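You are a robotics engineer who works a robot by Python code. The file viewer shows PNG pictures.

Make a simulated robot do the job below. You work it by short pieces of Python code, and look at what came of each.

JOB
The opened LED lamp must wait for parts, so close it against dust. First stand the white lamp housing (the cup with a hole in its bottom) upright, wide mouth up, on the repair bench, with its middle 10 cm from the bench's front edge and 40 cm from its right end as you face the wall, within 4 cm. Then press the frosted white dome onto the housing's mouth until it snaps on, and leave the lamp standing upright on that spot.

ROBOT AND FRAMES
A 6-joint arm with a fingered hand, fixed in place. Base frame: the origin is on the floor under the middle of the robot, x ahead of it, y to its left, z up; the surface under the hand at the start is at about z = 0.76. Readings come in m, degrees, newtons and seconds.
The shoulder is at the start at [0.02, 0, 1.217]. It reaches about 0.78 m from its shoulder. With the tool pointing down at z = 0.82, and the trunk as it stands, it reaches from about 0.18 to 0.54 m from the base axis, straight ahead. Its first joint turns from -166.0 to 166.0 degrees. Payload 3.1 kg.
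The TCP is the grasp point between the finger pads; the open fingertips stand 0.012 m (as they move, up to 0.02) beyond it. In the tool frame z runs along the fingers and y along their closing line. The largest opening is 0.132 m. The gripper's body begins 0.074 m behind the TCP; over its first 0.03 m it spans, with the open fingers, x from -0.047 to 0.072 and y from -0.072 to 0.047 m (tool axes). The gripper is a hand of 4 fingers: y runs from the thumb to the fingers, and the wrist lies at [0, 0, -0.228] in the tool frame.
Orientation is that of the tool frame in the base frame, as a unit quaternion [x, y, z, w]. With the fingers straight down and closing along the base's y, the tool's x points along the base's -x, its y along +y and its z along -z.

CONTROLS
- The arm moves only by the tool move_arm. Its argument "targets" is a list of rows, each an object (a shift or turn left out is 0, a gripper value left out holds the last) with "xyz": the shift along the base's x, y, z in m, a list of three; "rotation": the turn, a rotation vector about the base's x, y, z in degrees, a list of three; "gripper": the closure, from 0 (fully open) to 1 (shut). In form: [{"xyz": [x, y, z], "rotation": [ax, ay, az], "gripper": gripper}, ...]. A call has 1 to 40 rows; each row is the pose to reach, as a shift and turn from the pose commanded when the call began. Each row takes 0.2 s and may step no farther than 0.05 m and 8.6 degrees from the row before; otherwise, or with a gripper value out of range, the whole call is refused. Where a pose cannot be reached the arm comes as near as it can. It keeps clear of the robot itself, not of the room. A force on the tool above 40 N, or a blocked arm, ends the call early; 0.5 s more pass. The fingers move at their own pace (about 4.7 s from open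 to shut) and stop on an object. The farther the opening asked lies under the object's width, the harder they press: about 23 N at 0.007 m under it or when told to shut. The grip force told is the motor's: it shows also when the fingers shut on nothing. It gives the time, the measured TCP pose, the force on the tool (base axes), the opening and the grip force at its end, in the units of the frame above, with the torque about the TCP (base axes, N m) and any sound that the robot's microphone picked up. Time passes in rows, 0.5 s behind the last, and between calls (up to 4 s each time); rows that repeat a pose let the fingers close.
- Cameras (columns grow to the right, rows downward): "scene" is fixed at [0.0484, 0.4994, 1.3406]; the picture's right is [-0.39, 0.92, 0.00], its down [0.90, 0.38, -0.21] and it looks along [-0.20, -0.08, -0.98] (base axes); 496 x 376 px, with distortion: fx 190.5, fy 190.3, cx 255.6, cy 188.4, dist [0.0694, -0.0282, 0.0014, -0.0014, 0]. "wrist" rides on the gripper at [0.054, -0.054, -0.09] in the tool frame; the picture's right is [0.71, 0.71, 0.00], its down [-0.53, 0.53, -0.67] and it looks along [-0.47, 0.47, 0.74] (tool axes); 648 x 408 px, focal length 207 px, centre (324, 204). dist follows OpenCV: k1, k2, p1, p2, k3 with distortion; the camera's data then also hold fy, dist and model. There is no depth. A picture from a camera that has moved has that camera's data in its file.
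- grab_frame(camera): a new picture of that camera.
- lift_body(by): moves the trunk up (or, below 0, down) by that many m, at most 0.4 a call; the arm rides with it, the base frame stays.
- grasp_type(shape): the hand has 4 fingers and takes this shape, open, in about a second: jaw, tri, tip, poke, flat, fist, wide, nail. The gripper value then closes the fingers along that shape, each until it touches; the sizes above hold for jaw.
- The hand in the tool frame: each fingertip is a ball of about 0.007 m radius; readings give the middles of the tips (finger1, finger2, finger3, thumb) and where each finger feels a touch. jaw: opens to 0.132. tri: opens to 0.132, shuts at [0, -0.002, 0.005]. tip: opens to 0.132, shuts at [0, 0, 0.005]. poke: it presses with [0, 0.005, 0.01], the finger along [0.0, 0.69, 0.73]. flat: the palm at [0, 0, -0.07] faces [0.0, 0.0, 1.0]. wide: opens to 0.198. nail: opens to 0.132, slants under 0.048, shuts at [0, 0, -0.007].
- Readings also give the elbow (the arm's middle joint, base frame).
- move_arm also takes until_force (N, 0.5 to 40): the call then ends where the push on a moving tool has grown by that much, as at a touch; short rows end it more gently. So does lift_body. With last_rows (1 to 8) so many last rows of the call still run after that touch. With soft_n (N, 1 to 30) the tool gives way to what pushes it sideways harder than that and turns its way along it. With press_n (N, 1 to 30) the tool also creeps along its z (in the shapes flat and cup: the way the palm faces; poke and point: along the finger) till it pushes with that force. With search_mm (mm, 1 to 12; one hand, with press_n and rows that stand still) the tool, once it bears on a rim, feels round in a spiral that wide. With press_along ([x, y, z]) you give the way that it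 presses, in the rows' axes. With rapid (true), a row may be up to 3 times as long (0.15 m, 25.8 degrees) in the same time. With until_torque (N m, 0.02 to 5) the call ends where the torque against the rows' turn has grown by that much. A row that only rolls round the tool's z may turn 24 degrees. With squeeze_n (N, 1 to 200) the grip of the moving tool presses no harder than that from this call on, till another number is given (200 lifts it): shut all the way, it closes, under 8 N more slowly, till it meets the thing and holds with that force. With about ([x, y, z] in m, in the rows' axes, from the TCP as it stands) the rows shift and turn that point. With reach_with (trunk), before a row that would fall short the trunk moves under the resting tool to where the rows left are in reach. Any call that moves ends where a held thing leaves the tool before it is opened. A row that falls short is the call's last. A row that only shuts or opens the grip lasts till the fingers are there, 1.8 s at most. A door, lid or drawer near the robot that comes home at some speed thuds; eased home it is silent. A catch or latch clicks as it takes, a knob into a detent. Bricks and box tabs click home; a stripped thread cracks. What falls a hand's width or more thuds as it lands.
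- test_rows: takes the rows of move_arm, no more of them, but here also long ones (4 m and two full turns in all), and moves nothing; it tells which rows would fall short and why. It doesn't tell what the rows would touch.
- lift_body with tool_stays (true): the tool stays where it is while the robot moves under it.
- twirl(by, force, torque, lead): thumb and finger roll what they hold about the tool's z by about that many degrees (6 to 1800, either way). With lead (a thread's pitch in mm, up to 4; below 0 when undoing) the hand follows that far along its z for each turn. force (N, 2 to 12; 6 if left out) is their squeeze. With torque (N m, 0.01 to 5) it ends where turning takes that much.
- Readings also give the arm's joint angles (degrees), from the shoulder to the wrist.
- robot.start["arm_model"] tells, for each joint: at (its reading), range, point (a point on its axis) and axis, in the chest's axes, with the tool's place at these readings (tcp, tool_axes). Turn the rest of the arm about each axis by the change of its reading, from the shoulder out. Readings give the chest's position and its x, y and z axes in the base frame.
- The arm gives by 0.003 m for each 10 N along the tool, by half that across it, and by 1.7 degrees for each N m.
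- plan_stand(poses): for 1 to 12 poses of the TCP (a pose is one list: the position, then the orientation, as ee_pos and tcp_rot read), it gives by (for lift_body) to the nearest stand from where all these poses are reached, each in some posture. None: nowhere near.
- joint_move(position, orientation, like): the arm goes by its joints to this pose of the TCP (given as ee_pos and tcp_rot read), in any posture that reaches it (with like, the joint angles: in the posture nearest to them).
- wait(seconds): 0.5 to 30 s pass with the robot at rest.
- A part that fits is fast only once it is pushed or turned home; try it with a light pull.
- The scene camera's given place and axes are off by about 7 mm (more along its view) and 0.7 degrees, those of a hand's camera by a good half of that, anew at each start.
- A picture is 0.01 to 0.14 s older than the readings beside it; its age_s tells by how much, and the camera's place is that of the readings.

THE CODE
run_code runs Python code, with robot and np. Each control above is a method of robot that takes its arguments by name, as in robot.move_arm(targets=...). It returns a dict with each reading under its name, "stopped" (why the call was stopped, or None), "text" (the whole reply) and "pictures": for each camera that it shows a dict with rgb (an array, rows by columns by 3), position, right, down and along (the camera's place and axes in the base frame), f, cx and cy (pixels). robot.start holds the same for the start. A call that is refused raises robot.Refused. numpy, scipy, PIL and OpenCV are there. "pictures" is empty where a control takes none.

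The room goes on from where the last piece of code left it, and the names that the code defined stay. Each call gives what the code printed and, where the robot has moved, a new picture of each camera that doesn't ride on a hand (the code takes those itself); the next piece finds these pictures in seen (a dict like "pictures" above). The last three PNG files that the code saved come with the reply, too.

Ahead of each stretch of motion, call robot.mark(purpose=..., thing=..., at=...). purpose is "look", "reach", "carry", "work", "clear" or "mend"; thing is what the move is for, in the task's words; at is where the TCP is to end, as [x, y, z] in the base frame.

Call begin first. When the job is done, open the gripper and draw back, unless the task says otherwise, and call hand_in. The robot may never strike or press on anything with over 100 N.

Request:
begin()

```text
The code runs in /workdir/runs/start0.
time: 0.0
ee_pos: [-0.1802, 0.4237, 0.9709]
tcp_rot: [0.0, 1.0, -0.001, 0.0]
ft_force: [-0.2, -0.2, 0.3]
wrist_torque: [-0.03, 0.01, -0.01]
opening: 0.132
finger_force: 0.0
shape: jaw
fingertips: [[0.0723, -0.0001, 0.0049], [0.0004, 0.0728, 0.0057], [-0.0717, 0.0007, 0.0048], [-0.0004, -0.0725, 0.0044]]
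joint angles: [-115.3, 53.5, 0.0, 78.0, 0.0, 48.5, 25.3]
elbow: [-0.0805, 0.2178, 1.3526]
trunk travel left (down, up): [-0.341, 0.045]
chest position: [-0.0008, 0.0032, 1.2168]
chest axes: [[1.0, 0.0, 0.0005], [0.0, 1.0, -0.002], [-0.0005, 0.002, 1.0]]
at 0 s; pictures: scene
```

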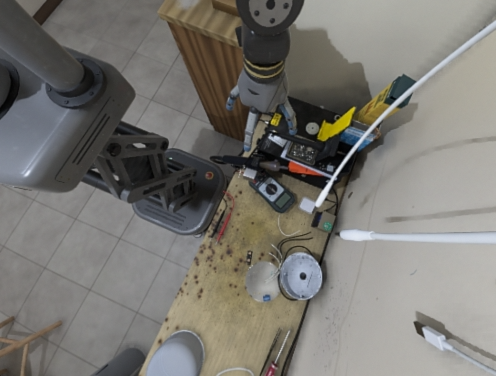

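```python
from PIL import Image
import cv2
print({k:v for k,v in robot.start.items() if k not in('pictures','text')})
s=robot.grab_frame(camera='scene'); w=robot.grab_frame(camera='wrist')
S=s['pictures']['scene']; W=w['pictures']['wrist']
for p in (S,W): print({k:v for k,v in p.items() if k!='rgb'})
Image.fromarray(S['rgb']).resize((496*3,376*3),Image.LANCZOS).save('s.png')
Image.fromarray(W['rgb']).resize((648*2,408*2),Image.LANCZOS).save('w.png')
```

```text
{'stopped': None, 'time': 0.0, 'ee_pos': [-0.1802, 0.4237, 0.9709], 'tcp_rot': [0.0, 1.0, -0.001, 0.0], 'ft_force': [-0.2, -0.2, 0.3], 'wrist_torque': [-0.03, 0.01, -0.01], 'opening': 0.132, 'finger_force': 0.0, 'shape': 'jaw', 'fingertips': [[0.0723, -0.0001, 0.0049], [0.0004, 0.0728, 0.0057], [-0.0717, 0.0007, 0.0048], [-0.0004, -0.0725, 0.0044]], 'joint angles': [-115.3, 53.5, 0.0, 78.0, 0.0, 48.5, 25.3], 'elbow': [-0.0805, 0.2178, 1.3526], 'trunk travel left (down, up)': [-0.341, 0.045], 'chest position': [-0.0008, 0.0032, 1.2168], 'chest axes': [[1.0, 0.0, 0.0005], [0.0, 1.0, -0.002], [-0.0005, 0.002, 1.0]], 'arm_model': {'at': [-115.29, 53.47, 0.0, 77.97, -0.03, 48.51, 25.31], 'range': [[-164.0, 164.0], [-84.0, 118.0], [0.0, 0.0], [2.0, 147.0], [-164.0, 164.0], [-115.0, 115.0], [-172.0, 172.0]], 'point': [[0.0205, -0.0021, -0.1504], [0.0206, -0.0024, 0.0007], [-0.0077, 0.0573, 0.0499], [-0.0822, 0.2149, 0.1377], [-0.1194, 0.2937, 0.1058], [-0.1783, 0.4186, -0.0155], [-0.1783, 0.4188, -0.0855]], 'axis': [[-0.0005, 0.002, -1.0], [-0.9042, -0.4272, -0.0004], [0.0, 0.0, 0.0], [-0.9042, -0.4272, -0.0004], [-0.3206, 0.6792, -0.6602], [-0.904, -0.4275, -0.0009], [-0.0005, 0.0031, -1.0]], 'slides': [False, False, False, False, False, False, False], 'tcp': [-0.1784, 0.4193, -0.2434], 'tool_axes': [[-1.0, 0.0, 0.0005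], [0.0, 1.0, 0.0031], [-0.0005, 0.0031, -1.0]]}}
{'position': array([0.0484, 0.4994, 1.3406]), 'right': array([-0.3851,  0.9229,  0.    ]), 'down': array([ 0.9015,  0.3762, -0.2138]), 'along': array([-0.1973, -0.0823, -0.9769]), 'f': 190.5, 'cx': 255.6, 'cy': 188.4, 'fy': 190.3, 'dist': array([ 0.0694, -0.0282,  0.0014, -0.0014,  0.    ]), 'model': 'radial', 'age_s': 0.121}
{'position': array([-0.2335,  0.3696,  1.0614]), 'right': array([-0.7077,  0.7065, -0.0016]), 'down': array([0.5249, 0.5273, 0.6681]), 'along': array([ 0.4728,  0.472 , -0.7441]), 'f': 207.0, 'cx': 324.0, 'cy': 204.0, 'age_s': 0.016}
at 0 s; pictures: s.png, w.png
```

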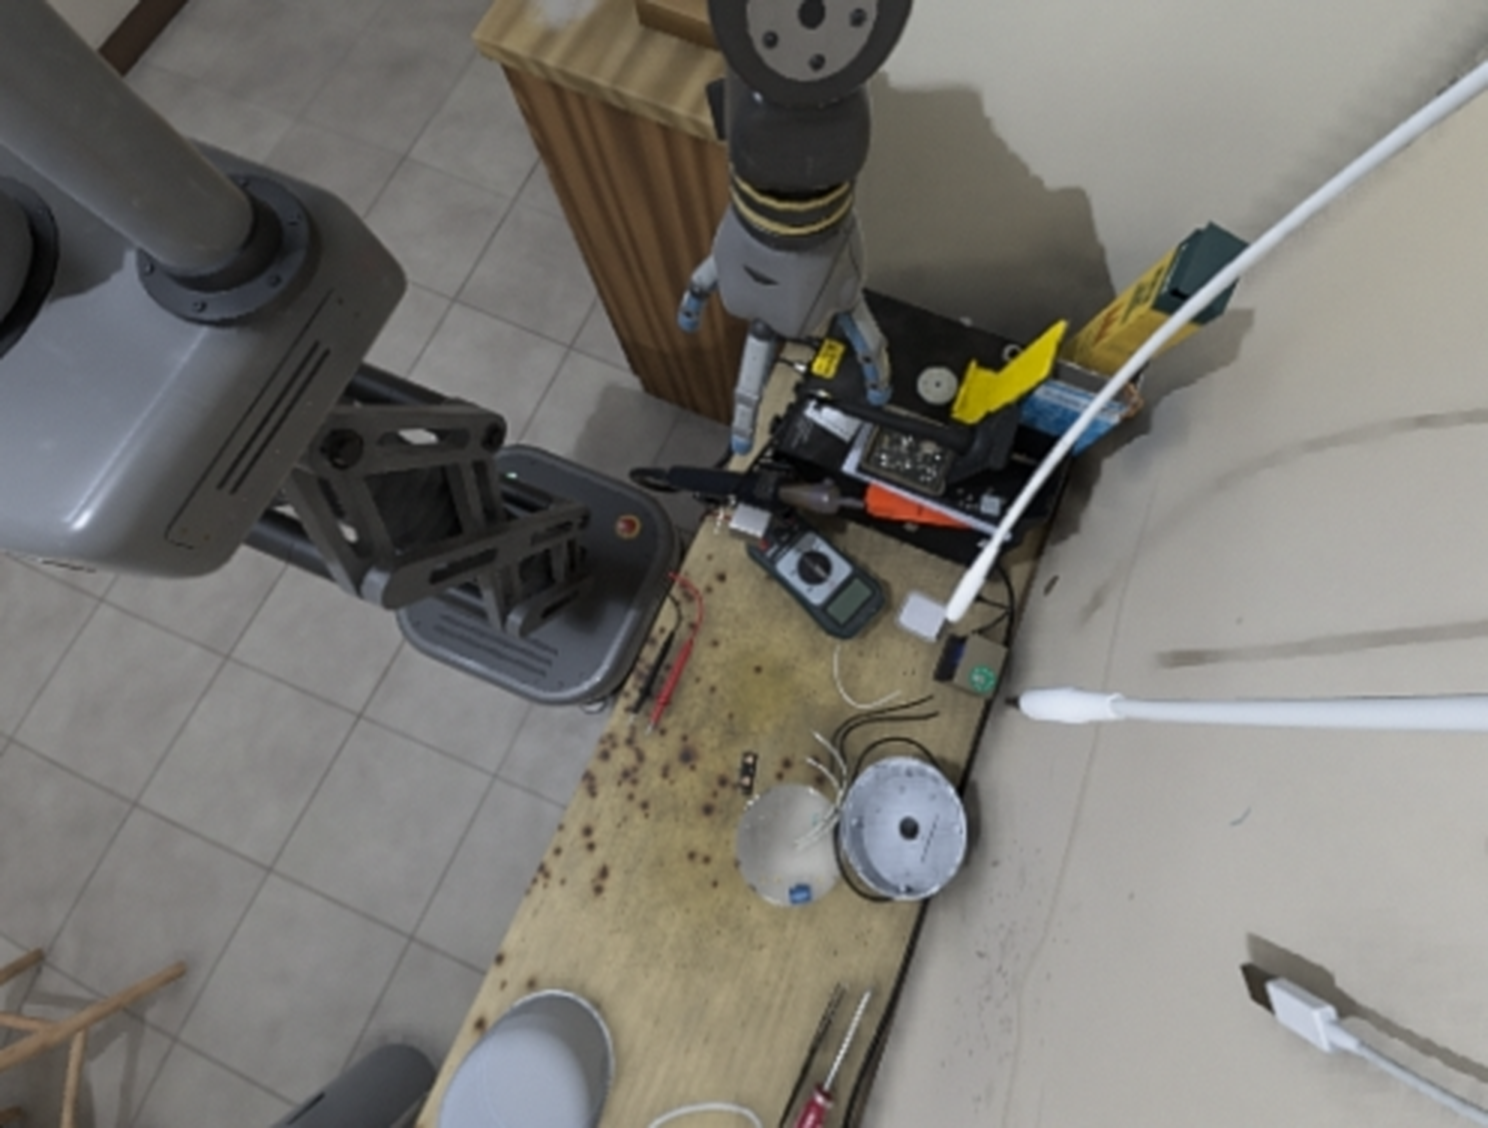

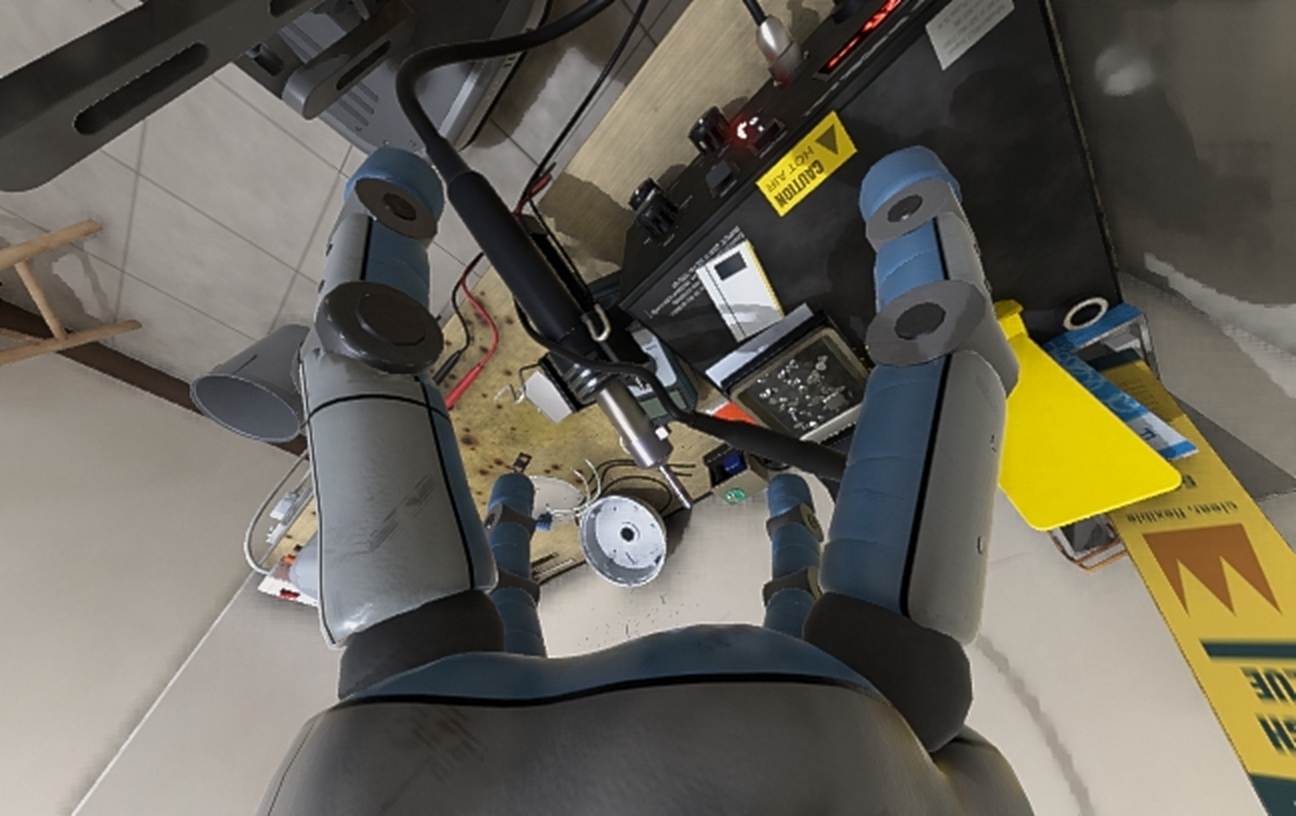

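```python
from scipy.spatial.transform import Rotation as R
def KD(P):
    return np.array([[P['f'],0,P['cx']],[0,P.get('fy',P['f']),P['cy']],[0,0,1.]]), np.array(P.get('dist',np.zeros(5)),float)
def ray(P,u,v):
    K,D=KD(P)
    x,y=cv2.undistortPointsIter(np.array([[[u,v]]],float),K,D,None,None,(3,50,1e-9))[0,0]
    d=x*np.array(P['right'])+y*np.array(P['down'])+np.array(P['along'])
    return np.array(P['position']),d/np.linalg.norm(d)
def onz(P,u,v,z):
    o,d=ray(P,u,v); return o+d*(z-o[2])/d[2]
def proj(P,X):
    X=np.asarray(X,float); d=X-np.array(P['position'])
    x=d@np.array(P['right']); y=d@np.array(P['down']); z=d@np.array(P['along'])
    z=np.where(z>1e-3,z,np.nan)
    x=x/z;y=y/z
    K,D=KD(P); r2=x*x+y*y
    g=1+D[0]*r2+D[1]*r2**2
    xd=x*g+2*D[2]*x*y+D[3]*(r2+2*x*x); yd=y*g+D[2]*(r2+2*y*y)+2*D[3]*x*y
    if D[1]!=0:
        xd=np.where(r2<3.3,xd,np.nan)
    return np.stack([K[0,0]*xd+K[0,2],K[1,1]*yd+K[1,2]],-1)
def tri(obs):
    A=np.zeros((3,3));b=np.zeros(3);rs=[]
    for P,u,v in obs:
        o,d=ray(P,u,v);M=np.eye(3)-np.outer(d,d);A+=M;b+=M@o;rs.append((o,M))
    X=np.linalg.solve(A,b);return X,[round(float(np.linalg.norm(M@(X-o))),4) for o,M in rs]
def ortho(P,z,x0,x1,y0,y1,res=0.001,name='o.png',grid=0.05):
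    xs=np.arange(x0,x1,res);ys=np.arange(y1,y0,-res)
    X,Y=np.meshgrid(xs,ys);uv=np.nan_to_num(proj(P,np.stack([X,Y,np.full_like(X,z)],-1)),nan=-10).astype(np.float32)
    im=cv2.remap(P['rgb'],uv[...,0],uv[...,1],cv2.INTER_CUBIC)
    ov=im.copy()
    for x in np.arange(np.ceil(x0/grid)*grid,x1,grid):
        c=int(round((x-x0)/res));cv2.line(ov,(c,0),(c,im.shape[0]),(0,255,255),1)
    for y in np.arange(np.ceil(y0/grid)*grid,y1,grid):
        c=int(round((y1-y)/res));cv2.line(ov,(0,c),(im.shape[1],c),(0,255,255),1)
    im=cv2.addWeighted(im,.75,ov,.25,0)
    for x in np.arange(np.ceil(x0/grid)*grid,x1,grid):
        cv2.putText(im,'%.2f'%x,(int((x-x0)/res)-14,12),0,.38,(255,0,0),1)
    for y in np.arange(np.ceil(y0/grid)*grid,y1,grid):
        cv2.putText(im,'%.2f'%y,(0,int((y1-y)/res)+4),0,.38,(255,0,0),1)
    Image.fromarray(im).save(name)
def crop(P,u0,v0,u1,v1,k,name,pts=None):
    im=cv2.resize(P['rgb'][v0:v1,u0:u1],None,fx=k,fy=k,interpolation=cv2.INTER_CUBIC)
    st=10 if (u1-u0)<170 else (20 if (u1-u0)<400 else 50)
    for u in range((u0//st+1)*st,u1,st):
        c=int((u-u0+.5)*k);cv2.line(im,(c,0),(c,6),(255,0,0),1);cv2.putText(im,str(u),(c-12,18),0,.4,(255,0,0),1)
    for v in range((v0//st+1)*st,v1,st):
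        c=int((v-v0+.5)*k);cv2.line(im,(0,c),(6,c),(255,0,0),1);cv2.putText(im,str(v),(8,c+4),0,.4,(255,0,0),1)
    if pts is not None:
        for u,v in proj(P,pts):
            if np.isfinite(u): cv2.circle(im,(int((u-u0+.5)*k),int((v-v0+.5)*k)),1,(255,0,0),-1)
    Image.fromarray(im).save(name)
ortho(S,0.76,-0.5,0.7,0.15,0.85)
crop(S,230,225,340,325,9,'s.png')
crop(W,250,215,360,310,9,'w.png')
```

```text
at 0 s; pictures: o.png, s.png, w.png
```

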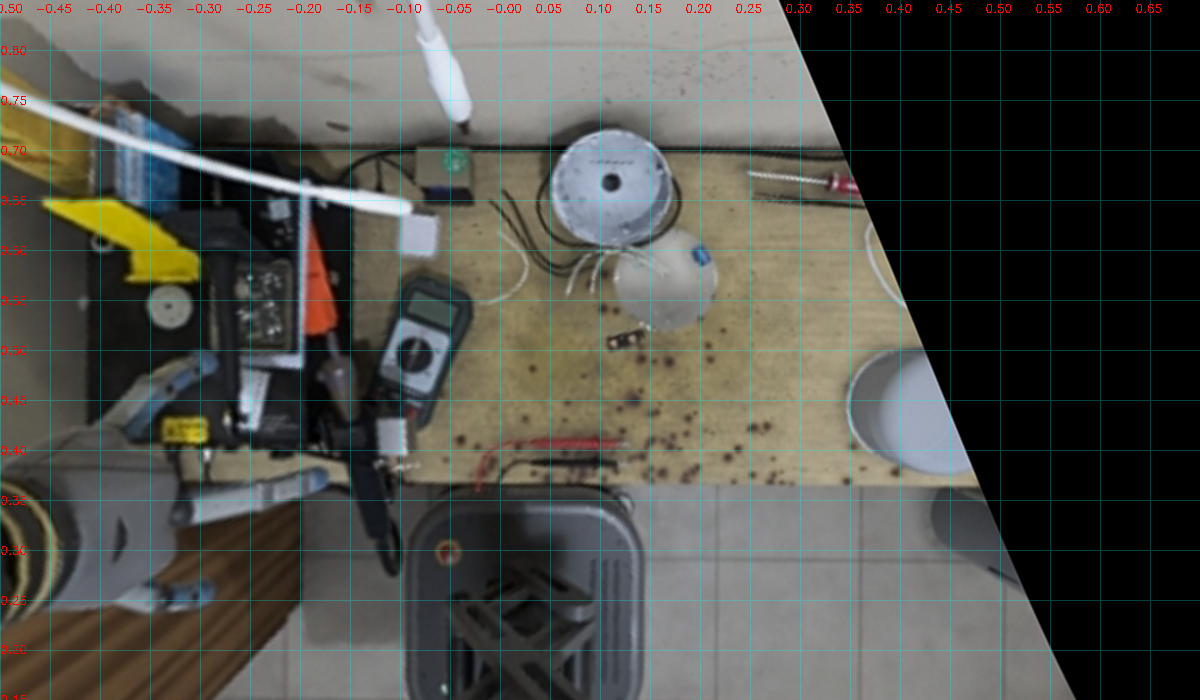

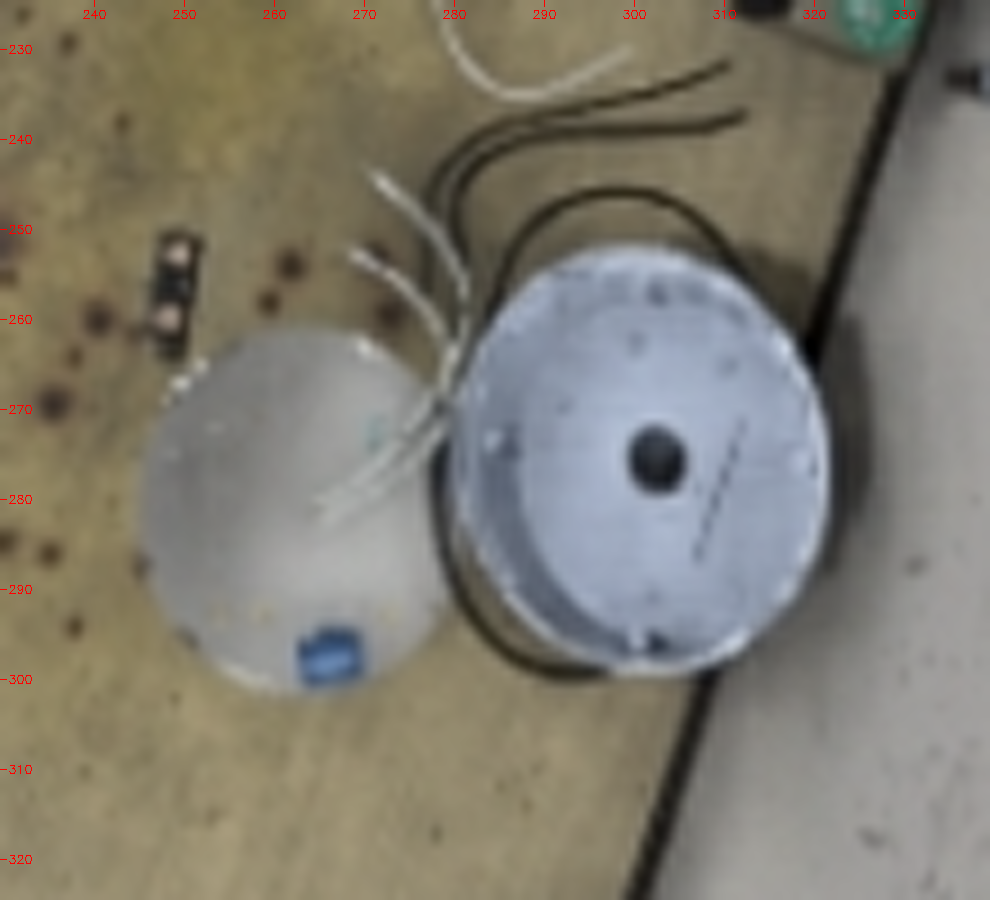

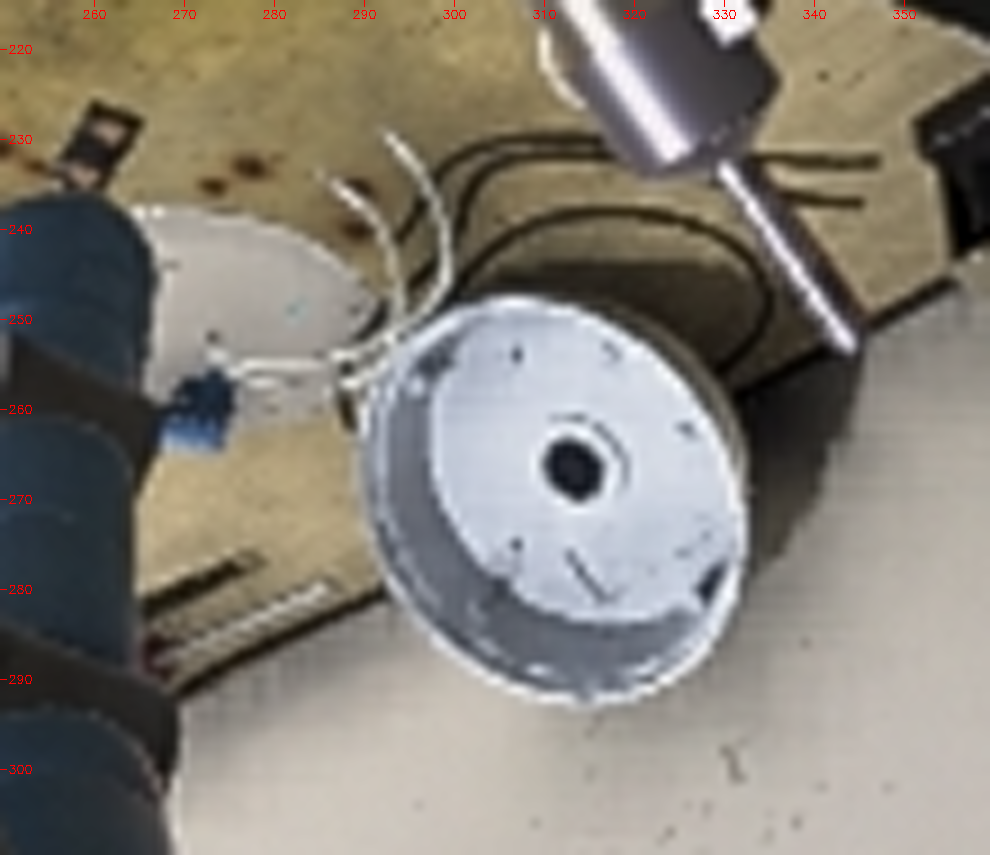

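```python
from scipy.optimize import least_squares
def cp(l,u0,v0,k): return [(u0+x/k-.5,v0+y/k-.5) for x,y in l]
rs=cp([(640,243),(700,256),(760,303),(805,370),(830,470),(815,560),(770,628),(700,668),(650,675),(580,655),(510,595),(465,520),(450,440),(465,365),(510,300),(570,257)],230,225,9)
rw=cp([(515,294),(600,312),(670,365),(720,432),(748,520),(735,600),(690,665),(600,703),(520,688),(440,635),(380,555),(360,460),(375,380),(440,318)],250,215,9)
def nrm(a,b):
    n=np.array([a,b,1.]);return n/np.linalg.norm(n)
def circ(c,n,r,N=90):
    n=np.asarray(n,float);e1=np.cross(n,[1,0,0]);e1/=np.linalg.norm(e1);e2=np.cross(n,e1)
    t=np.linspace(0,2*np.pi,N,endpoint=False)[:,None]
    return np.asarray(c)+r*(np.cos(t)*e1+np.sin(t)*e2)
def fitcirc(obs,x0):
    rays=[ray(P,u,v) for P,l in obs for u,v in l]
    def f(p):
        c=p[:3];n=nrm(p[3],p[4]);return [np.linalg.norm(o+d*((c-o)@n)/(d@n)-c)-p[5] for o,d in rays]
    r=least_squares(f,x0);p=r.x
    return p[:3],nrm(p[3],p[4]),p[5],np.sqrt(np.mean(r.fun**2))
for a,b in[(-.3,-.5),(0,0),(-1,-1),(-.8,0),(0,-1)]:
    print(fitcirc([(S,rs),(W,rw)],[.1,.64,.82,a,b,.055]))
print('hole',tri([(S,*cp([(657,460)],230,225,9)[0]),(W,*cp([(573,468)],250,215,9)[0])]))
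for a,b in [((291,266),(250,166)),((268,301),(213,186)),((180,253),(110,130)),((745,117),(862,202)),((730,66),(880,162)),((378,178),(388,135)),((355,255),(325,178))]:
    print(tri([(S,*cp([a],230,225,9)[0]),(W,*cp([b],250,215,9)[0])]))
crop(S,130,310,300,376,7,'s.png')
crop(W,100,190,200,330,7,'w.png')
ortho(W,0.76,-0.1,1.1,0.15,0.85)
```

```text
(array([0.10205249, 0.65147118, 0.80320026]), array([-0.11422199, -0.57018952,  0.8135338 ]), np.float64(0.05560656155008928), np.float64(0.004203982892482756))
(array([0.10205249, 0.65147118, 0.80320026]), array([-0.11422231, -0.5701891 ,  0.81353405]), np.float64(0.05560655775725124), np.float64(0.004203982892440529))
(array([0.10205246, 0.6514712 , 0.80320024]), array([-0.11422376, -0.57018615,  0.81353592]), np.float64(0.05560653956291295), np.float64(0.004203982892544569))
(array([0.10205249, 0.65147117, 0.80320027]), array([-0.11422215, -0.57018972,  0.81353364]), np.float64(0.05560655955359017), np.float64(0.00420398289253497))
(array([0.10205244, 0.65147122, 0.80320022]), array([-0.11422516, -0.57018334,  0.81353769]), np.float64(0.055606522138762424), np.float64(0.004203982893362155))
hole (array([0.10488888, 0.66375438, 0.78833555]), [0.0051, 0.0051])
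(array([0.10079091, 0.54658553, 0.75556479]), [0.0052, 0.0052])
(array([0.11320087, 0.54397721, 0.7562948 ]), [0.0055, 0.0055])
(array([0.11068734, 0.51220796, 0.75884831]), [0.0053, 0.0053])
(array([-3.85959002e-04,  6.65125758e-01,  7.56633994e-01]), [0.0048, 0.0048])
(array([-0.01406033,  0.65560766,  0.75713619]), [0.0052, 0.0052])
(array([0.06464135, 0.56219651, 0.75779098]), [0.0051, 0.0051])
(array([0.09008626, 0.56340281, 0.75603316]), [0.0042, 0.0042])
at 0 s; pictures: s.png, w.png, o.png
```

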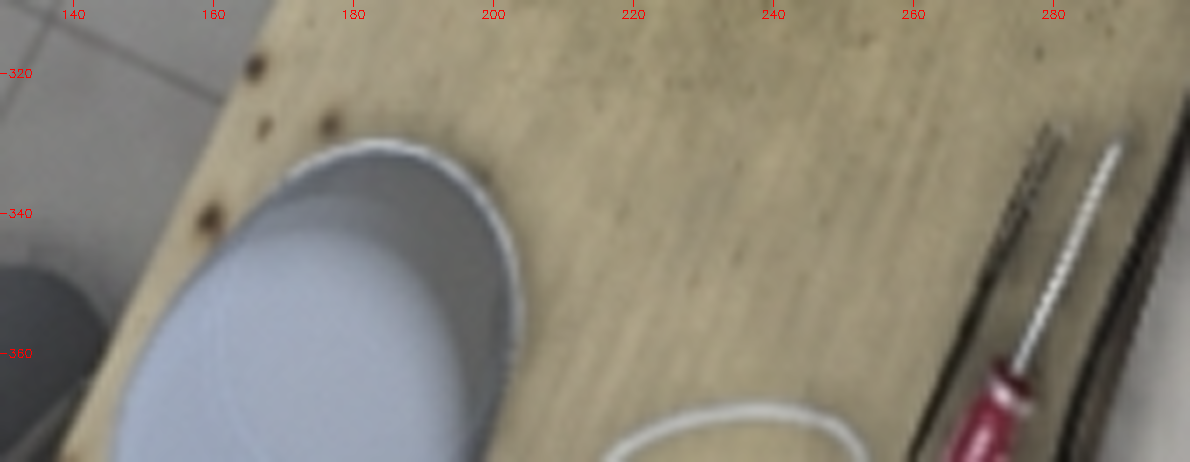

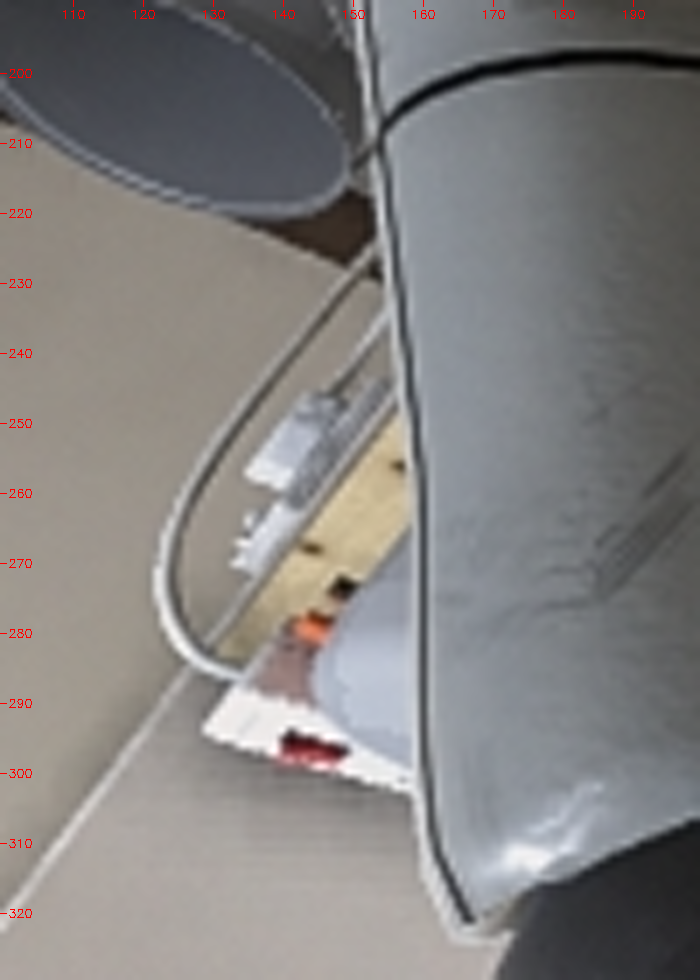

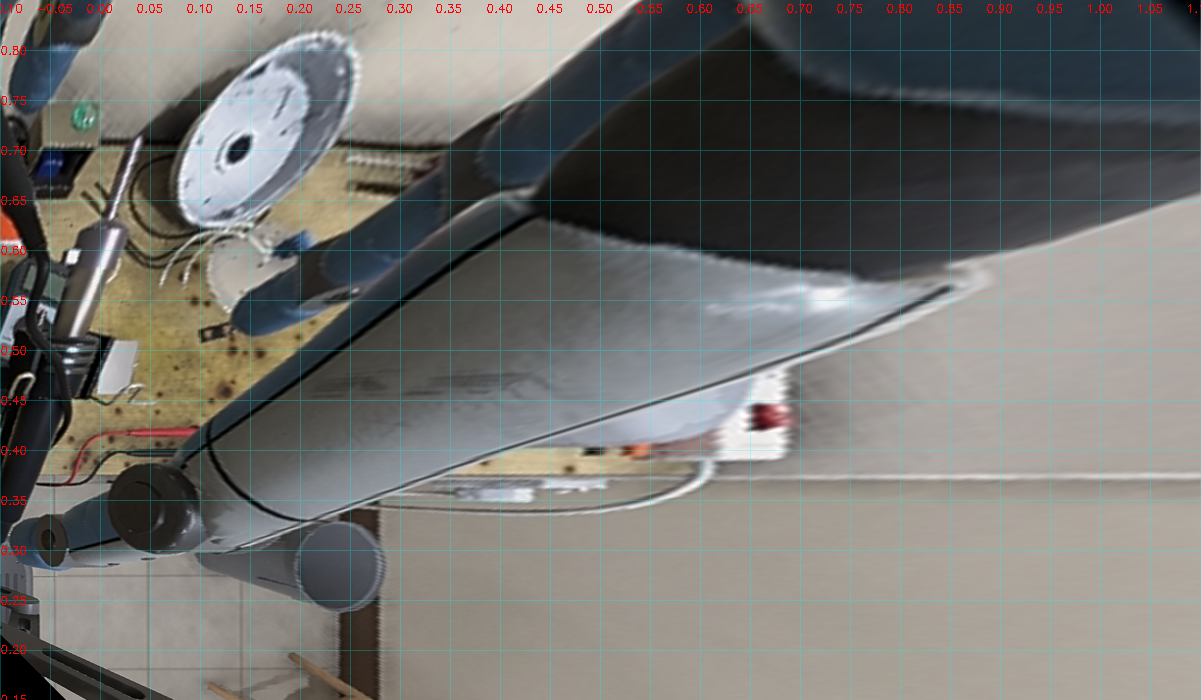

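```python
crop(S,195,95,345,215,7,'s.png')
crop(W,170,0,400,260,4,'w.png')
print(tri([(S,224,159),(W,233,90)]))
print(tri([(S,211,159),(W,204,38)]))
print(tri([(S,279,166),(W,326,232)]))
```

```text
(array([-0.11126961,  0.333599  ,  0.79056872]), [0.0047, 0.0047])
(array([-0.11186424,  0.27208669,  0.72703756]), [0.0032, 0.0032])
(array([-0.11024102,  0.49431633,  0.91189872]), [0.0011, 0.0011])
at 0 s; pictures: s.png, w.png
```

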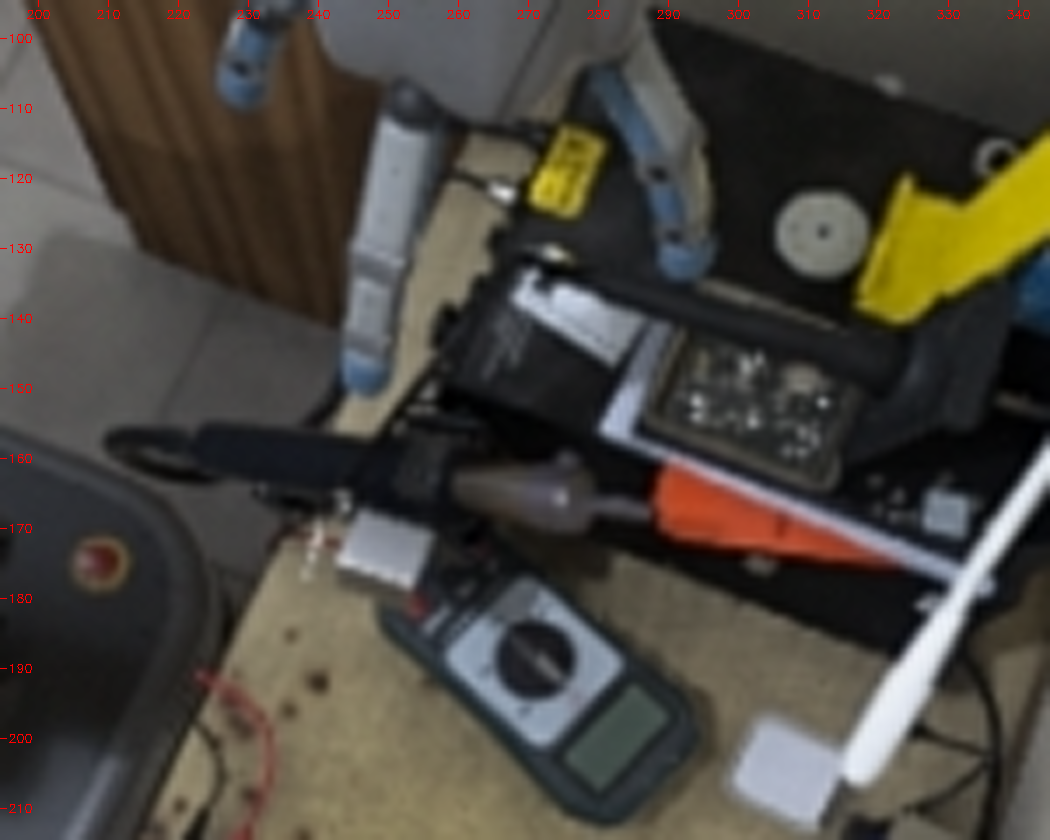

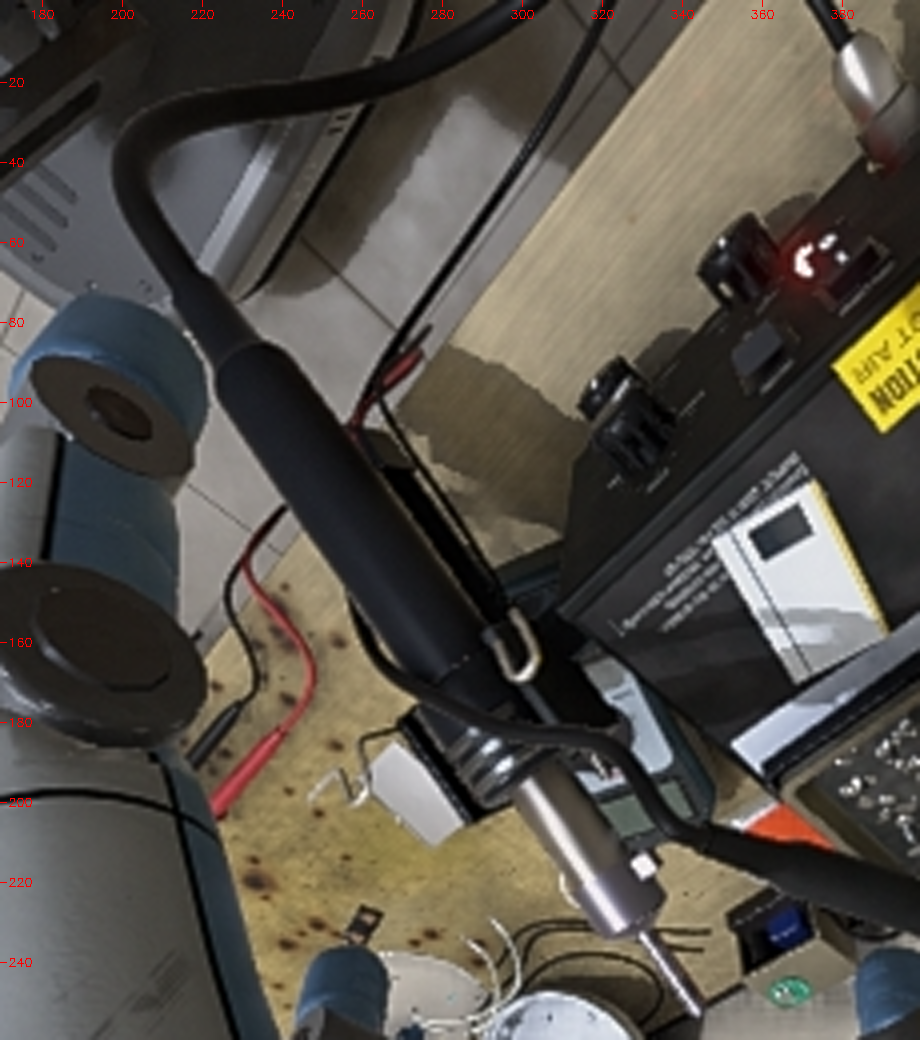

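```python
print(tri([(S,279,134),(W,344,210)]),tri([(S,270,131),(W,322,186)]))
R0=R.from_quat([0,1,0,0])
def ori(n,yaw):
    n=np.asarray(n,float);n=n/np.linalg.norm(n);ax=np.cross([0,0,1],n);s=np.linalg.norm(ax)
    T=R.from_rotvec(ax/s*np.arctan2(s,n[2])) if s>1e-9 else R.identity()
    return T*R.from_euler('z',yaw,degrees=True)*R0
cmd=dict(p=np.array(robot.start['ee_pos']),r=R.from_quat(robot.start['tcp_rot']),g=0.)
from scipy.interpolate import PchipInterpolator
def mkrows(wps,v=0.03,w=6.):
    # wps: list of (pos, Rotation or None, grip or None): one flowing path, eased at both ends
    P=[np.r_[0,0,0,0,0,0,cmd['g']]];r=cmd['r'];g=cmd['g']
    for p,rr,gg in wps:
        r=r if rr is None else rr; g=g if gg is None else gg
        P.append(np.r_[np.array(p)-cmd['p'],(r*cmd['r'].inv()).as_rotvec(degrees=True),g])
    P=np.array(P,float);d=np.diff(P,axis=0)
    s=np.r_[0,np.cumsum(np.maximum.reduce([np.linalg.norm(d[:,:3],axis=1)/v,np.linalg.norm(d[:,3:6],axis=1)/w,np.full(len(d),1e-3)]))]
    f=PchipInterpolator(s,P);N=int(np.ceil(s[-1]*1.25))+0;N=max(N,1)
    t=np.linspace(0,1,N+1)[1:];e=t-0.25*np.sin(2*np.pi*t)/(2*np.pi)*1.6
    Q=f(e*s[-1])
    return [dict(xyz=[float(x) for x in q[:3]],rotation=[float(x) for x in q[3:6]],gripper=float(np.clip(q[6],0,1))) for q in Q],(np.array(wps[-1][0],float),r,g)
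def show(o):
    print(o['text'])
def go(wps,v=0.03,w=6.,**kw):
    rows,(p,r,g)=mkrows(wps,v,w)
    o=robot.move_arm(targets=rows,**kw)
    cmd.update(p=p,r=r,g=g)
    if o['stopped']: cmd.update(p=np.array(o['ee_pos']),r=R.from_quat(o['tcp_rot']))
    show(o);return o
def test(wps,v=0.03,w=6.):
    rows,_=mkrows(wps,v,w);print(len(rows),robot.test_rows(targets=rows)['text'])
n0=np.array([-0.11,-0.57,0.81])
wp=[([-0.172,0.42,1.01],None,None),([-0.06,0.41,1.015],ori([0,-.12,1],-15),None),([0.07,0.47,0.97],ori([-.03,-.42,1],-45),None)]
test(wp)
test(wp+[([0.102,0.651,0.803],ori(n0,-45),None)])
```

```text
(array([-0.16648561,  0.46364008,  0.9430437 ]), [0.0034, 0.0034]) (array([-0.1683029 ,  0.43953446,  0.93682139]), [0.0052, 0.0052])
14 would fall short: row 1, 2, 3, 4, 5, 6, 7, 8, 9, 10, 11, 12, 13, 14 (row 1: the arm would meet the robot's body; short by 0.018 m and 0.0 degrees; another posture of the arm reaches the last pose; with reach_with the robot looks for a place from which the rows are in reach)
fingertips at the last pose, as now bent (base frame): [[0.02, 0.518, 0.984], [0.122, 0.517, 0.987], [0.123, 0.423, 0.948], [0.02, 0.423, 0.944]]
24 would fall short: row 1, 2, 3, 4, 5, 6, 7, 8, 9, 10, 11, 12, 13, 14, 15, 16, 17, 18, 19, 20, 23, 24 (row 1: the arm would meet the robot's body; short by 0.019 m and 0.0 degrees; the last pose is in reach with the trunk moved by -0.1 m; with reach_with the robot looks for a place from which the rows are in reach)
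fingertips at the last pose, as now bent (base frame): [[0.052, 0.696, 0.823], [0.153, 0.692, 0.834], [0.156, 0.609, 0.776], [0.054, 0.612, 0.764]]
at 0 s; pictures: scene
```

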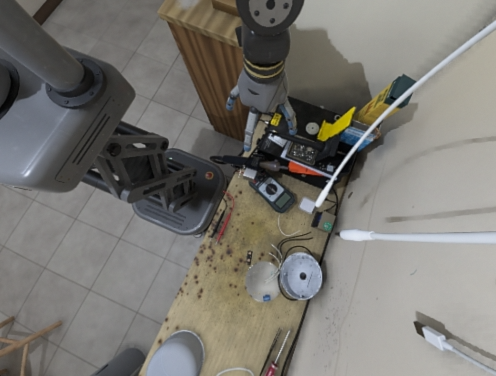

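```python
def t1(p,r=None):
    rv=[0,0,0] if r is None else list((r*cmd['r'].inv()).as_rotvec(degrees=True))
    print(p,robot.test_rows(targets=[dict(xyz=list(np.array(p)-cmd['p']),rotation=rv)])['text'].split('\n')[0])
p0=cmd['p']
for d in ([0,0,.01],[0,0,.04],[0,.02,.04],[0,.04,.04],[.05,0,0],[.05,.02,0],[.1,.04,0],[.2,.05,0],[.2,0,0],[0,0,-.02]):
    t1(np.round(p0+d,3))
for p,r in [([0.102,0.651,0.803],ori(n0,-45)),([0.2,0.47,0.79],ori([0,0,1],-45)),([0.2,0.47,0.9],ori([0,0,1],-45)),([0.41,0.44,0.8],ori([0,0,1],-45)),([0.41,0.44,0.9],ori([0,0,1],-45))]:
    print(p,robot.plan_stand(poses=[list(p)+list(r.as_quat())])['text'])
```

```text
[-0.18   0.424  0.981] would fall short: row 1 (row 1: the arm would meet the robot's body; short by 0.01 m and 0.0 degrees; no clear posture reaches the last pose from here; it does with the tool turned by [-11.0, 11.0, 0.0] degrees about the base axes; with reach_with the robot looks for a place from which the rows are in reach)
[-0.18   0.424  1.011] would fall short: row 1 (row 1: the arm would meet the robot's body; short by 0.04 m and 0.0 degrees; no clear posture reaches the last pose from here; it does with the tool turned by [-11.0, 11.0, 0.0] degrees about the base axes; with reach_with the robot looks for a place from which the rows are in reach)
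[-0.18   0.444  1.011] would fall short: row 1 (row 1: the arm would meet the robot's body; short by 0.042 m and 0.0 degrees; no clear posture reaches the last pose from here; it does with the tool turned by [-11.0, 11.0, 0.0] degrees about the base axes; with reach_with the robot looks for a place from which the rows are in reach)
[-0.18   0.464  1.011] every row is in reach
[-0.13   0.424  0.971] would fall short: row 1 (row 1: the arm would meet the robot's body; short by 0.048 m and 0.0 degrees; no clear posture reaches the last pose from here; it does with the tool turned by [-15.0, 0.0, 0.0] degrees about the base axes; with reach_with the robot looks for a place from which the rows are in reach)
[-0.13   0.444  0.971] every row is in reach
[-0.08   0.464  0.971] every row is in reach
[0.02  0.474 0.971] would fall short: row 1 (row 1: the arm would meet the robot's body; short by 0.201 m and 0.0 degrees; another posture of the arm reaches the last pose; with reach_with the robot looks for a place from which the rows are in reach)
[0.02  0.424 0.971] would fall short: row 1 (row 1: the arm would meet the robot's body; short by 0.199 m and 0.0 degrees; another posture of the arm reaches the last pose; with reach_with the robot looks for a place from which the rows are in reach)
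[-0.18   0.424  0.951] every row is in reach
[0.102, 0.651, 0.803] by: None
[0.2, 0.47, 0.79] by: -0.2
[0.2, 0.47, 0.9] by: -0.1
[0.41, 0.44, 0.8] by: None
[0.41, 0.44, 0.9] by: None
at 0 s; pictures: scene
```

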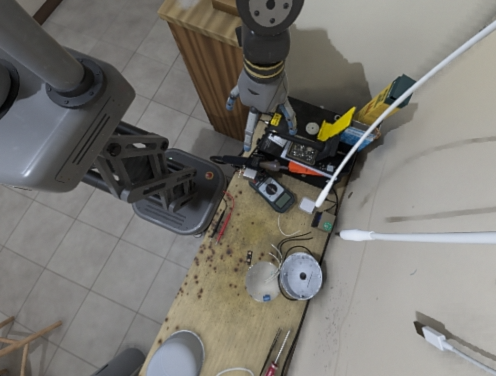

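```python
AM=robot.start['arm_model']
chest=np.array(robot.start['chest position']);CA=np.array(robot.start['chest axes']).T
def fk(q,dz=0):
    Rm=np.eye(3);t=np.zeros(3);pts=[]
    for i in range(7):
        a=np.array(AM['axis'][i]);p=np.array(AM['point'][i]);pts.append(Rm@p+t)
        if np.linalg.norm(a)<.5: continue
        Ri=R.from_rotvec(a/np.linalg.norm(a)*np.radians(q[i]-AM['at'][i])).as_matrix()
        t=t+Rm@(p-Ri@p);Rm=Rm@Ri
    c=chest+[0,0,dz]
    return c+CA@(Rm@np.array(AM['tcp'])+t),R.from_matrix(CA@Rm@np.array(AM['tool_axes']).T),[c+CA@p for p in pts]
def ik(p,r,dz=0,q0=None):
    q0=np.array(AM['at'] if q0 is None else q0,float);idx=[0,1,3,4,5,6]
    def f(x):
        q=q0.copy();q[idx]=x;pp,rr,_=fk(q,dz);return np.r_[pp-p,0.2*(rr*r.inv()).as_rotvec()]
    s=least_squares(f,q0[idx],bounds=([-164,-84,14.2,-164,-115,-172],[164,118,147,164,115,172]));q=q0.copy();q[idx]=s.x
    return np.round(q,1),round(float(np.linalg.norm(s.fun)),4)
def rowsq(qs):
    out=[]
    for q in qs:
        p,r,_=fk(q);out.append(dict(xyz=list(p-cmd['p']),rotation=list((r*cmd['r'].inv()).as_rotvec(degrees=True))))
    return out
for j1 in(-115,-100,-85,-70,-50):
    qs=[[-115.3,65,0,60,0,55,25.3],[j1,75,0,60,0,45,0]]+[[j1,j2,0,60,0,45,0] for j2 in range(70,28,-2)]
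    print(j1,robot.test_rows(targets=rowsq(qs))['text'].split('\n')[0][:170])
print(list(enumerate(range(70,28,-2),3)))
```

```text
-115 would fall short: row 11, 12, 13, 14, 15, 16, 17, 18, 19, 20, 21, 22, 23 (row 11: the arm would meet the robot's body; short by 0.004 m and 0.0 degrees; no clear posture 
-100 would fall short: row 14, 15, 16, 17, 18, 19, 20, 21, 22, 23 (row 14: the arm would meet the robot's body; short by 0.018 m and 2.0 degrees; no clear posture reaches the 
-85 every row is in reach
-70 every row is in reach
-50 every row is in reach
[(3, 70), (4, 68), (5, 66), (6, 64), (7, 62), (8, 60), (9, 58), (10, 56), (11, 54), (12, 52), (13, 50), (14, 48), (15, 46), (16, 44), (17, 42), (18, 40), (19, 38), (20, 36), (21, 34), (22, 32), (23, 30)]
at 0 s; pictures: scene
```

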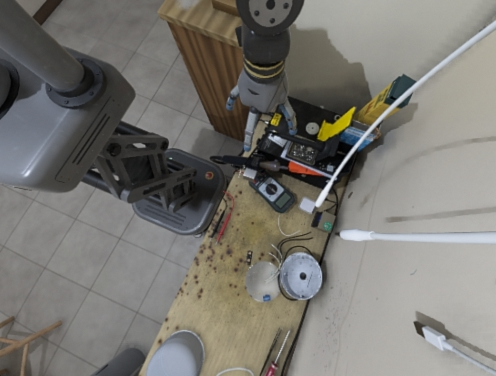

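```python
def ony(P,u,v,y):
    o,d=ray(P,u,v); return o+d*(y-o[1])/d[1]
c,n,r,_=fitcirc([(S,rs),(W,rw)],[.1,.64,.82,0,-.5,.055]); c=c+[-.002,.005,0]
sh=[onz(W,*p,0.757) for p in cp([(490,272),(560,262),(650,260),(735,264),(810,292)],250,215,9)]+[ony(W,*p,0.712) for p in cp([(855,380),(825,450),(800,520),(755,580)],250,215,9)]+[ony(S,*p,0.707)+[0,.005,0] for p in cp([(860,330),(872,430),(855,520)],230,225,9)]
def f(l):
    d=nrm(*l);return [np.linalg.norm(o+d*((c-o)@n)/(d@n)-c)-r for o in sh]
s_=least_squares(f,[.3,-.5]);print(s_.x,np.round(s_.fun,3));L=nrm(*s_.x)
def viash(uv,suv):
    o,d=ray(S,*uv);q=ony(S,*suv,0.707);t=np.linalg.lstsq(np.c_[d,-L],q-o,rcond=None)[0];return np.round(o+d*t[0],3),np.round(q+L*t[1],3)
print(viash((337,234),(385,220)),viash((317,205),(362,204)))
wp=[([-0.178,0.444,0.997],None,None),([-0.07,0.462,1.0],ori([0,0,1],-12),None),([0.02,0.47,0.99],ori([0,-.15,1],-28),None),([0.075,0.50,0.96],ori([-.03,-.42,1],-45),None)]
test(wp)
```

```text
[ 0.26514448 -0.64207134] [-0.    -0.003 -0.003  0.001  0.002  0.003  0.     0.002 -0.    -0.004
 -0.002 -0.003]
(array([0.042, 0.516, 1.298]), array([0.023, 0.507, 1.297])) (array([-0.005,  0.554,  1.12 ]), array([-0.041,  0.552,  1.129]))
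15 would fall short: row 5, 6, 7, 8, 9, 10, 11, 12, 13, 14, 15 (row 5: the arm would meet the robot's body; short by 0.006 m and 1.0 degrees; another posture of the arm reaches the last pose; with reach_with the robot looks for a place from which the rows are in reach)
fingertips at the last pose, as now bent (base frame): [[0.025, 0.548, 0.974], [0.127, 0.547, 0.977], [0.128, 0.453, 0.938], [0.025, 0.453, 0.934]]
at 0 s; pictures: scene
```

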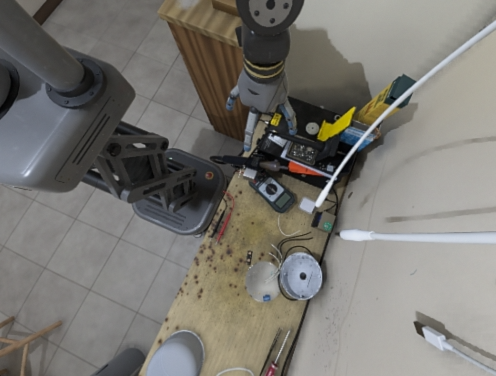

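```python
import re
for j1 in(-112,-108,-104,-100,-96,-92,-88):
    js=list(range(60,38,-1))
    qs=[[-115.3,65,0,60,0,55,25.3],[j1,75,0,70,0,45,0]]+[[j1,j2,0,72,0,45,0] for j2 in js]
    m=re.search(r'row (\d+)',robot.test_rows(targets=rowsq(qs))['text'].split('\n')[0]);print(j1,js[int(m.group(1))-3] if m else None)
wp=[([-0.178,0.448,0.995],None,None),([-0.08,0.472,0.995],ori([0,0,1],-12),None),([0.02,0.47,0.985],ori([0,-.06,1],-26),None),([0.08,0.51,0.95],ori([-.03,-.42,1],-45),None)]
test(wp)
rows,_=mkrows(wp)
for r_ in rows:
    p=cmd['p']+r_['xyz'];rr=R.from_rotvec(r_['rotation'],degrees=True)*cmd['r'];print(np.round(p,3),np.round(p+rr.apply([0,0,-.228]),3),ik(p,rr))
```

```text
-112 53
-108 52
-104 51
-100 49
-96 44
-92 None
-88 None
16 every row is in reach
fingertips at the last pose, as now bent (base frame): [[0.03, 0.558, 0.964], [0.132, 0.557, 0.967], [0.133, 0.463, 0.928], [0.03, 0.463, 0.924]]
[-0.18   0.435  0.984] [-0.18   0.436  1.212] (array([-1.146e+02,  5.460e+01,  0.000e+00,  7.270e+01,  1.000e-01,
        5.280e+01,  2.460e+01]), 0.0)
[-0.178  0.446  0.994] [-0.178  0.446  1.222] (array([-1.14e+02,  5.54e+01,  0.00e+00,  6.88e+01,  1.00e-01,  5.60e+01,
        2.40e+01]), 0.0)
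[-0.174  0.453  0.995] [-0.174  0.454  1.223] (array([-1.131e+02,  5.640e+01,  0.000e+00,  6.660e+01,  1.000e-01,
        5.720e+01,  2.350e+01]), 0.0)
[-0.157  0.46   0.995] [-0.157  0.461  1.223] (array([-111. ,   56.5,    0. ,   66.4,    0. ,   57.3,   23.3]), 0.0)
[-0.128  0.467  0.995] [-0.128  0.467  1.223] (array([-107.6,   55.7,    0. ,   67.9,    0. ,   56.5,   23.4]), 0.0)
[-0.094  0.472  0.995] [-0.094  0.472  1.223] (array([-103.5,   54.5,    0. ,   70.3,    0. ,   55.2,   23.8]), 0.0)
[-0.061  0.472  0.995] [-0.061  0.471  1.223] (array([-99.7,  53.1,   0. ,  73.4,  -0. ,  53.4,  24.2]), 0.0)
[-0.025  0.471  0.992] [-0.025  0.467  1.22 ] (array([-95.5,  51.5,   0. ,  77.1,  -0.1,  50.3,  24.5]), 0.0)
[0.007 0.47  0.988] [0.007 0.46  1.215] (array([-91.6,  50.4,   0. ,  80.4,  -0. ,  46.6,  25.1]), 0.0)
[0.028 0.471 0.983] [0.028 0.453 1.21 ] (array([-89. ,  49.8,   0. ,  83. ,   0.1,  42.9,  26.7]), 0.0)
[0.045 0.475 0.977] [0.045 0.447 1.204] (array([-86.8,  49.6,   0. ,  85.1,   0.5,  38.3,  28.2]), 0.0)
[0.058 0.482 0.971] [0.057 0.44  1.196] (array([-85.1,  49.8,   0. ,  86.9,   1.3,  32.9,  29.3]), 0.0)
[0.067 0.489 0.965] [0.066 0.435 1.187] (array([-84. ,  50.2,   0. ,  88.5,   2.2,  27.6,  30.3]), 0.0)
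[0.074 0.496 0.96 ] [0.071 0.43  1.178] (array([-83.2,  50.8,   0. ,  89.7,   3.3,  22.5,  31.1]), 0.0)
[0.078 0.503 0.955] [0.073 0.425 1.169] (array([-82.8,  51.5,   0. ,  90.7,   4.3,  17.9,  31.9]), 0.0)
[0.08 0.51 0.95] [0.074 0.422 1.16 ] (array([-82.7,  52.4,   0. ,  91.5,   5.4,  13.4,  32.7]), 0.0)
at 0 s; pictures: scene
```

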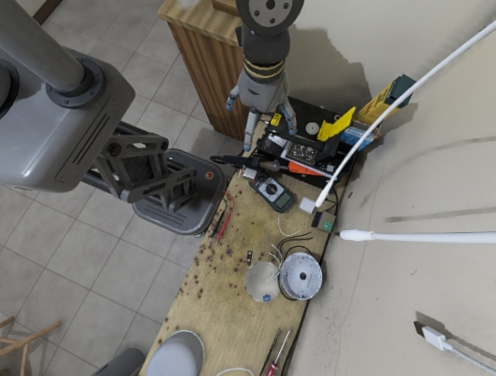

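```python
np.set_printoptions(suppress=True,precision=4)
wp=[([-0.172,0.447,0.995],None,None),([-0.08,0.467,0.996],ori([0,0,1],-12),None),([0.02,0.47,0.993],ori([0,-.08,1],-26),None),([0.085,0.54,0.99],ori([-.04,-.48,1],-45),None)]
rows,_=mkrows(wp);t=robot.test_rows(targets=rows)['text'];print(t)
if t.startswith('every'):
    robot.mark(purpose='reach',thing='white lamp housing',at=[0.102,0.651,0.803])
    o=go(wp)
    W1=robot.grab_frame(camera='wrist')['pictures']['wrist'];S1=robot.grab_frame(camera='scene')['pictures']['scene']
    crop(W1,0,0,648,408,2,'w.png')
```

```text
every row is in reach
fingertips at the last pose, as now bent (base frame): [[0.035, 0.587, 1.006], [0.137, 0.586, 1.01], [0.138, 0.494, 0.966], [0.035, 0.495, 0.962]]
time: 4.3
ee_pos: [0.0872, 0.5382, 0.989]
tcp_rot: [0.374, 0.9, 0.214, -0.066]
ft_force: [0.5, 0.3, 0.0]
wrist_torque: [-0.02, -0.04, -0.01]
opening: 0.132
finger_force: 0.1
shape: jaw
fingertips: [[0.0723, -0.0001, 0.0049], [0.0004, 0.0728, 0.0057], [-0.0717, 0.0007, 0.0048], [-0.0004, -0.0725, 0.0044]]
joint angles: [-82.5, 49.4, 0.0, 87.2, 3.1, 17.5, 34.9]
elbow: [0.0473, 0.2288, 1.3731]
joints allow a turn about the tool's z of: [140.0, -210.0]
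trunk travel left (down, up): [-0.341, 0.045]
chest position: [0.0009, 0.0018, 1.2159]
chest axes: [[1.0, 0.0, -0.0003], [0.0, 1.0, -0.0021], [0.0003, 0.0021, 1.0]]
at 4 s; pictures: scene, w.png
```

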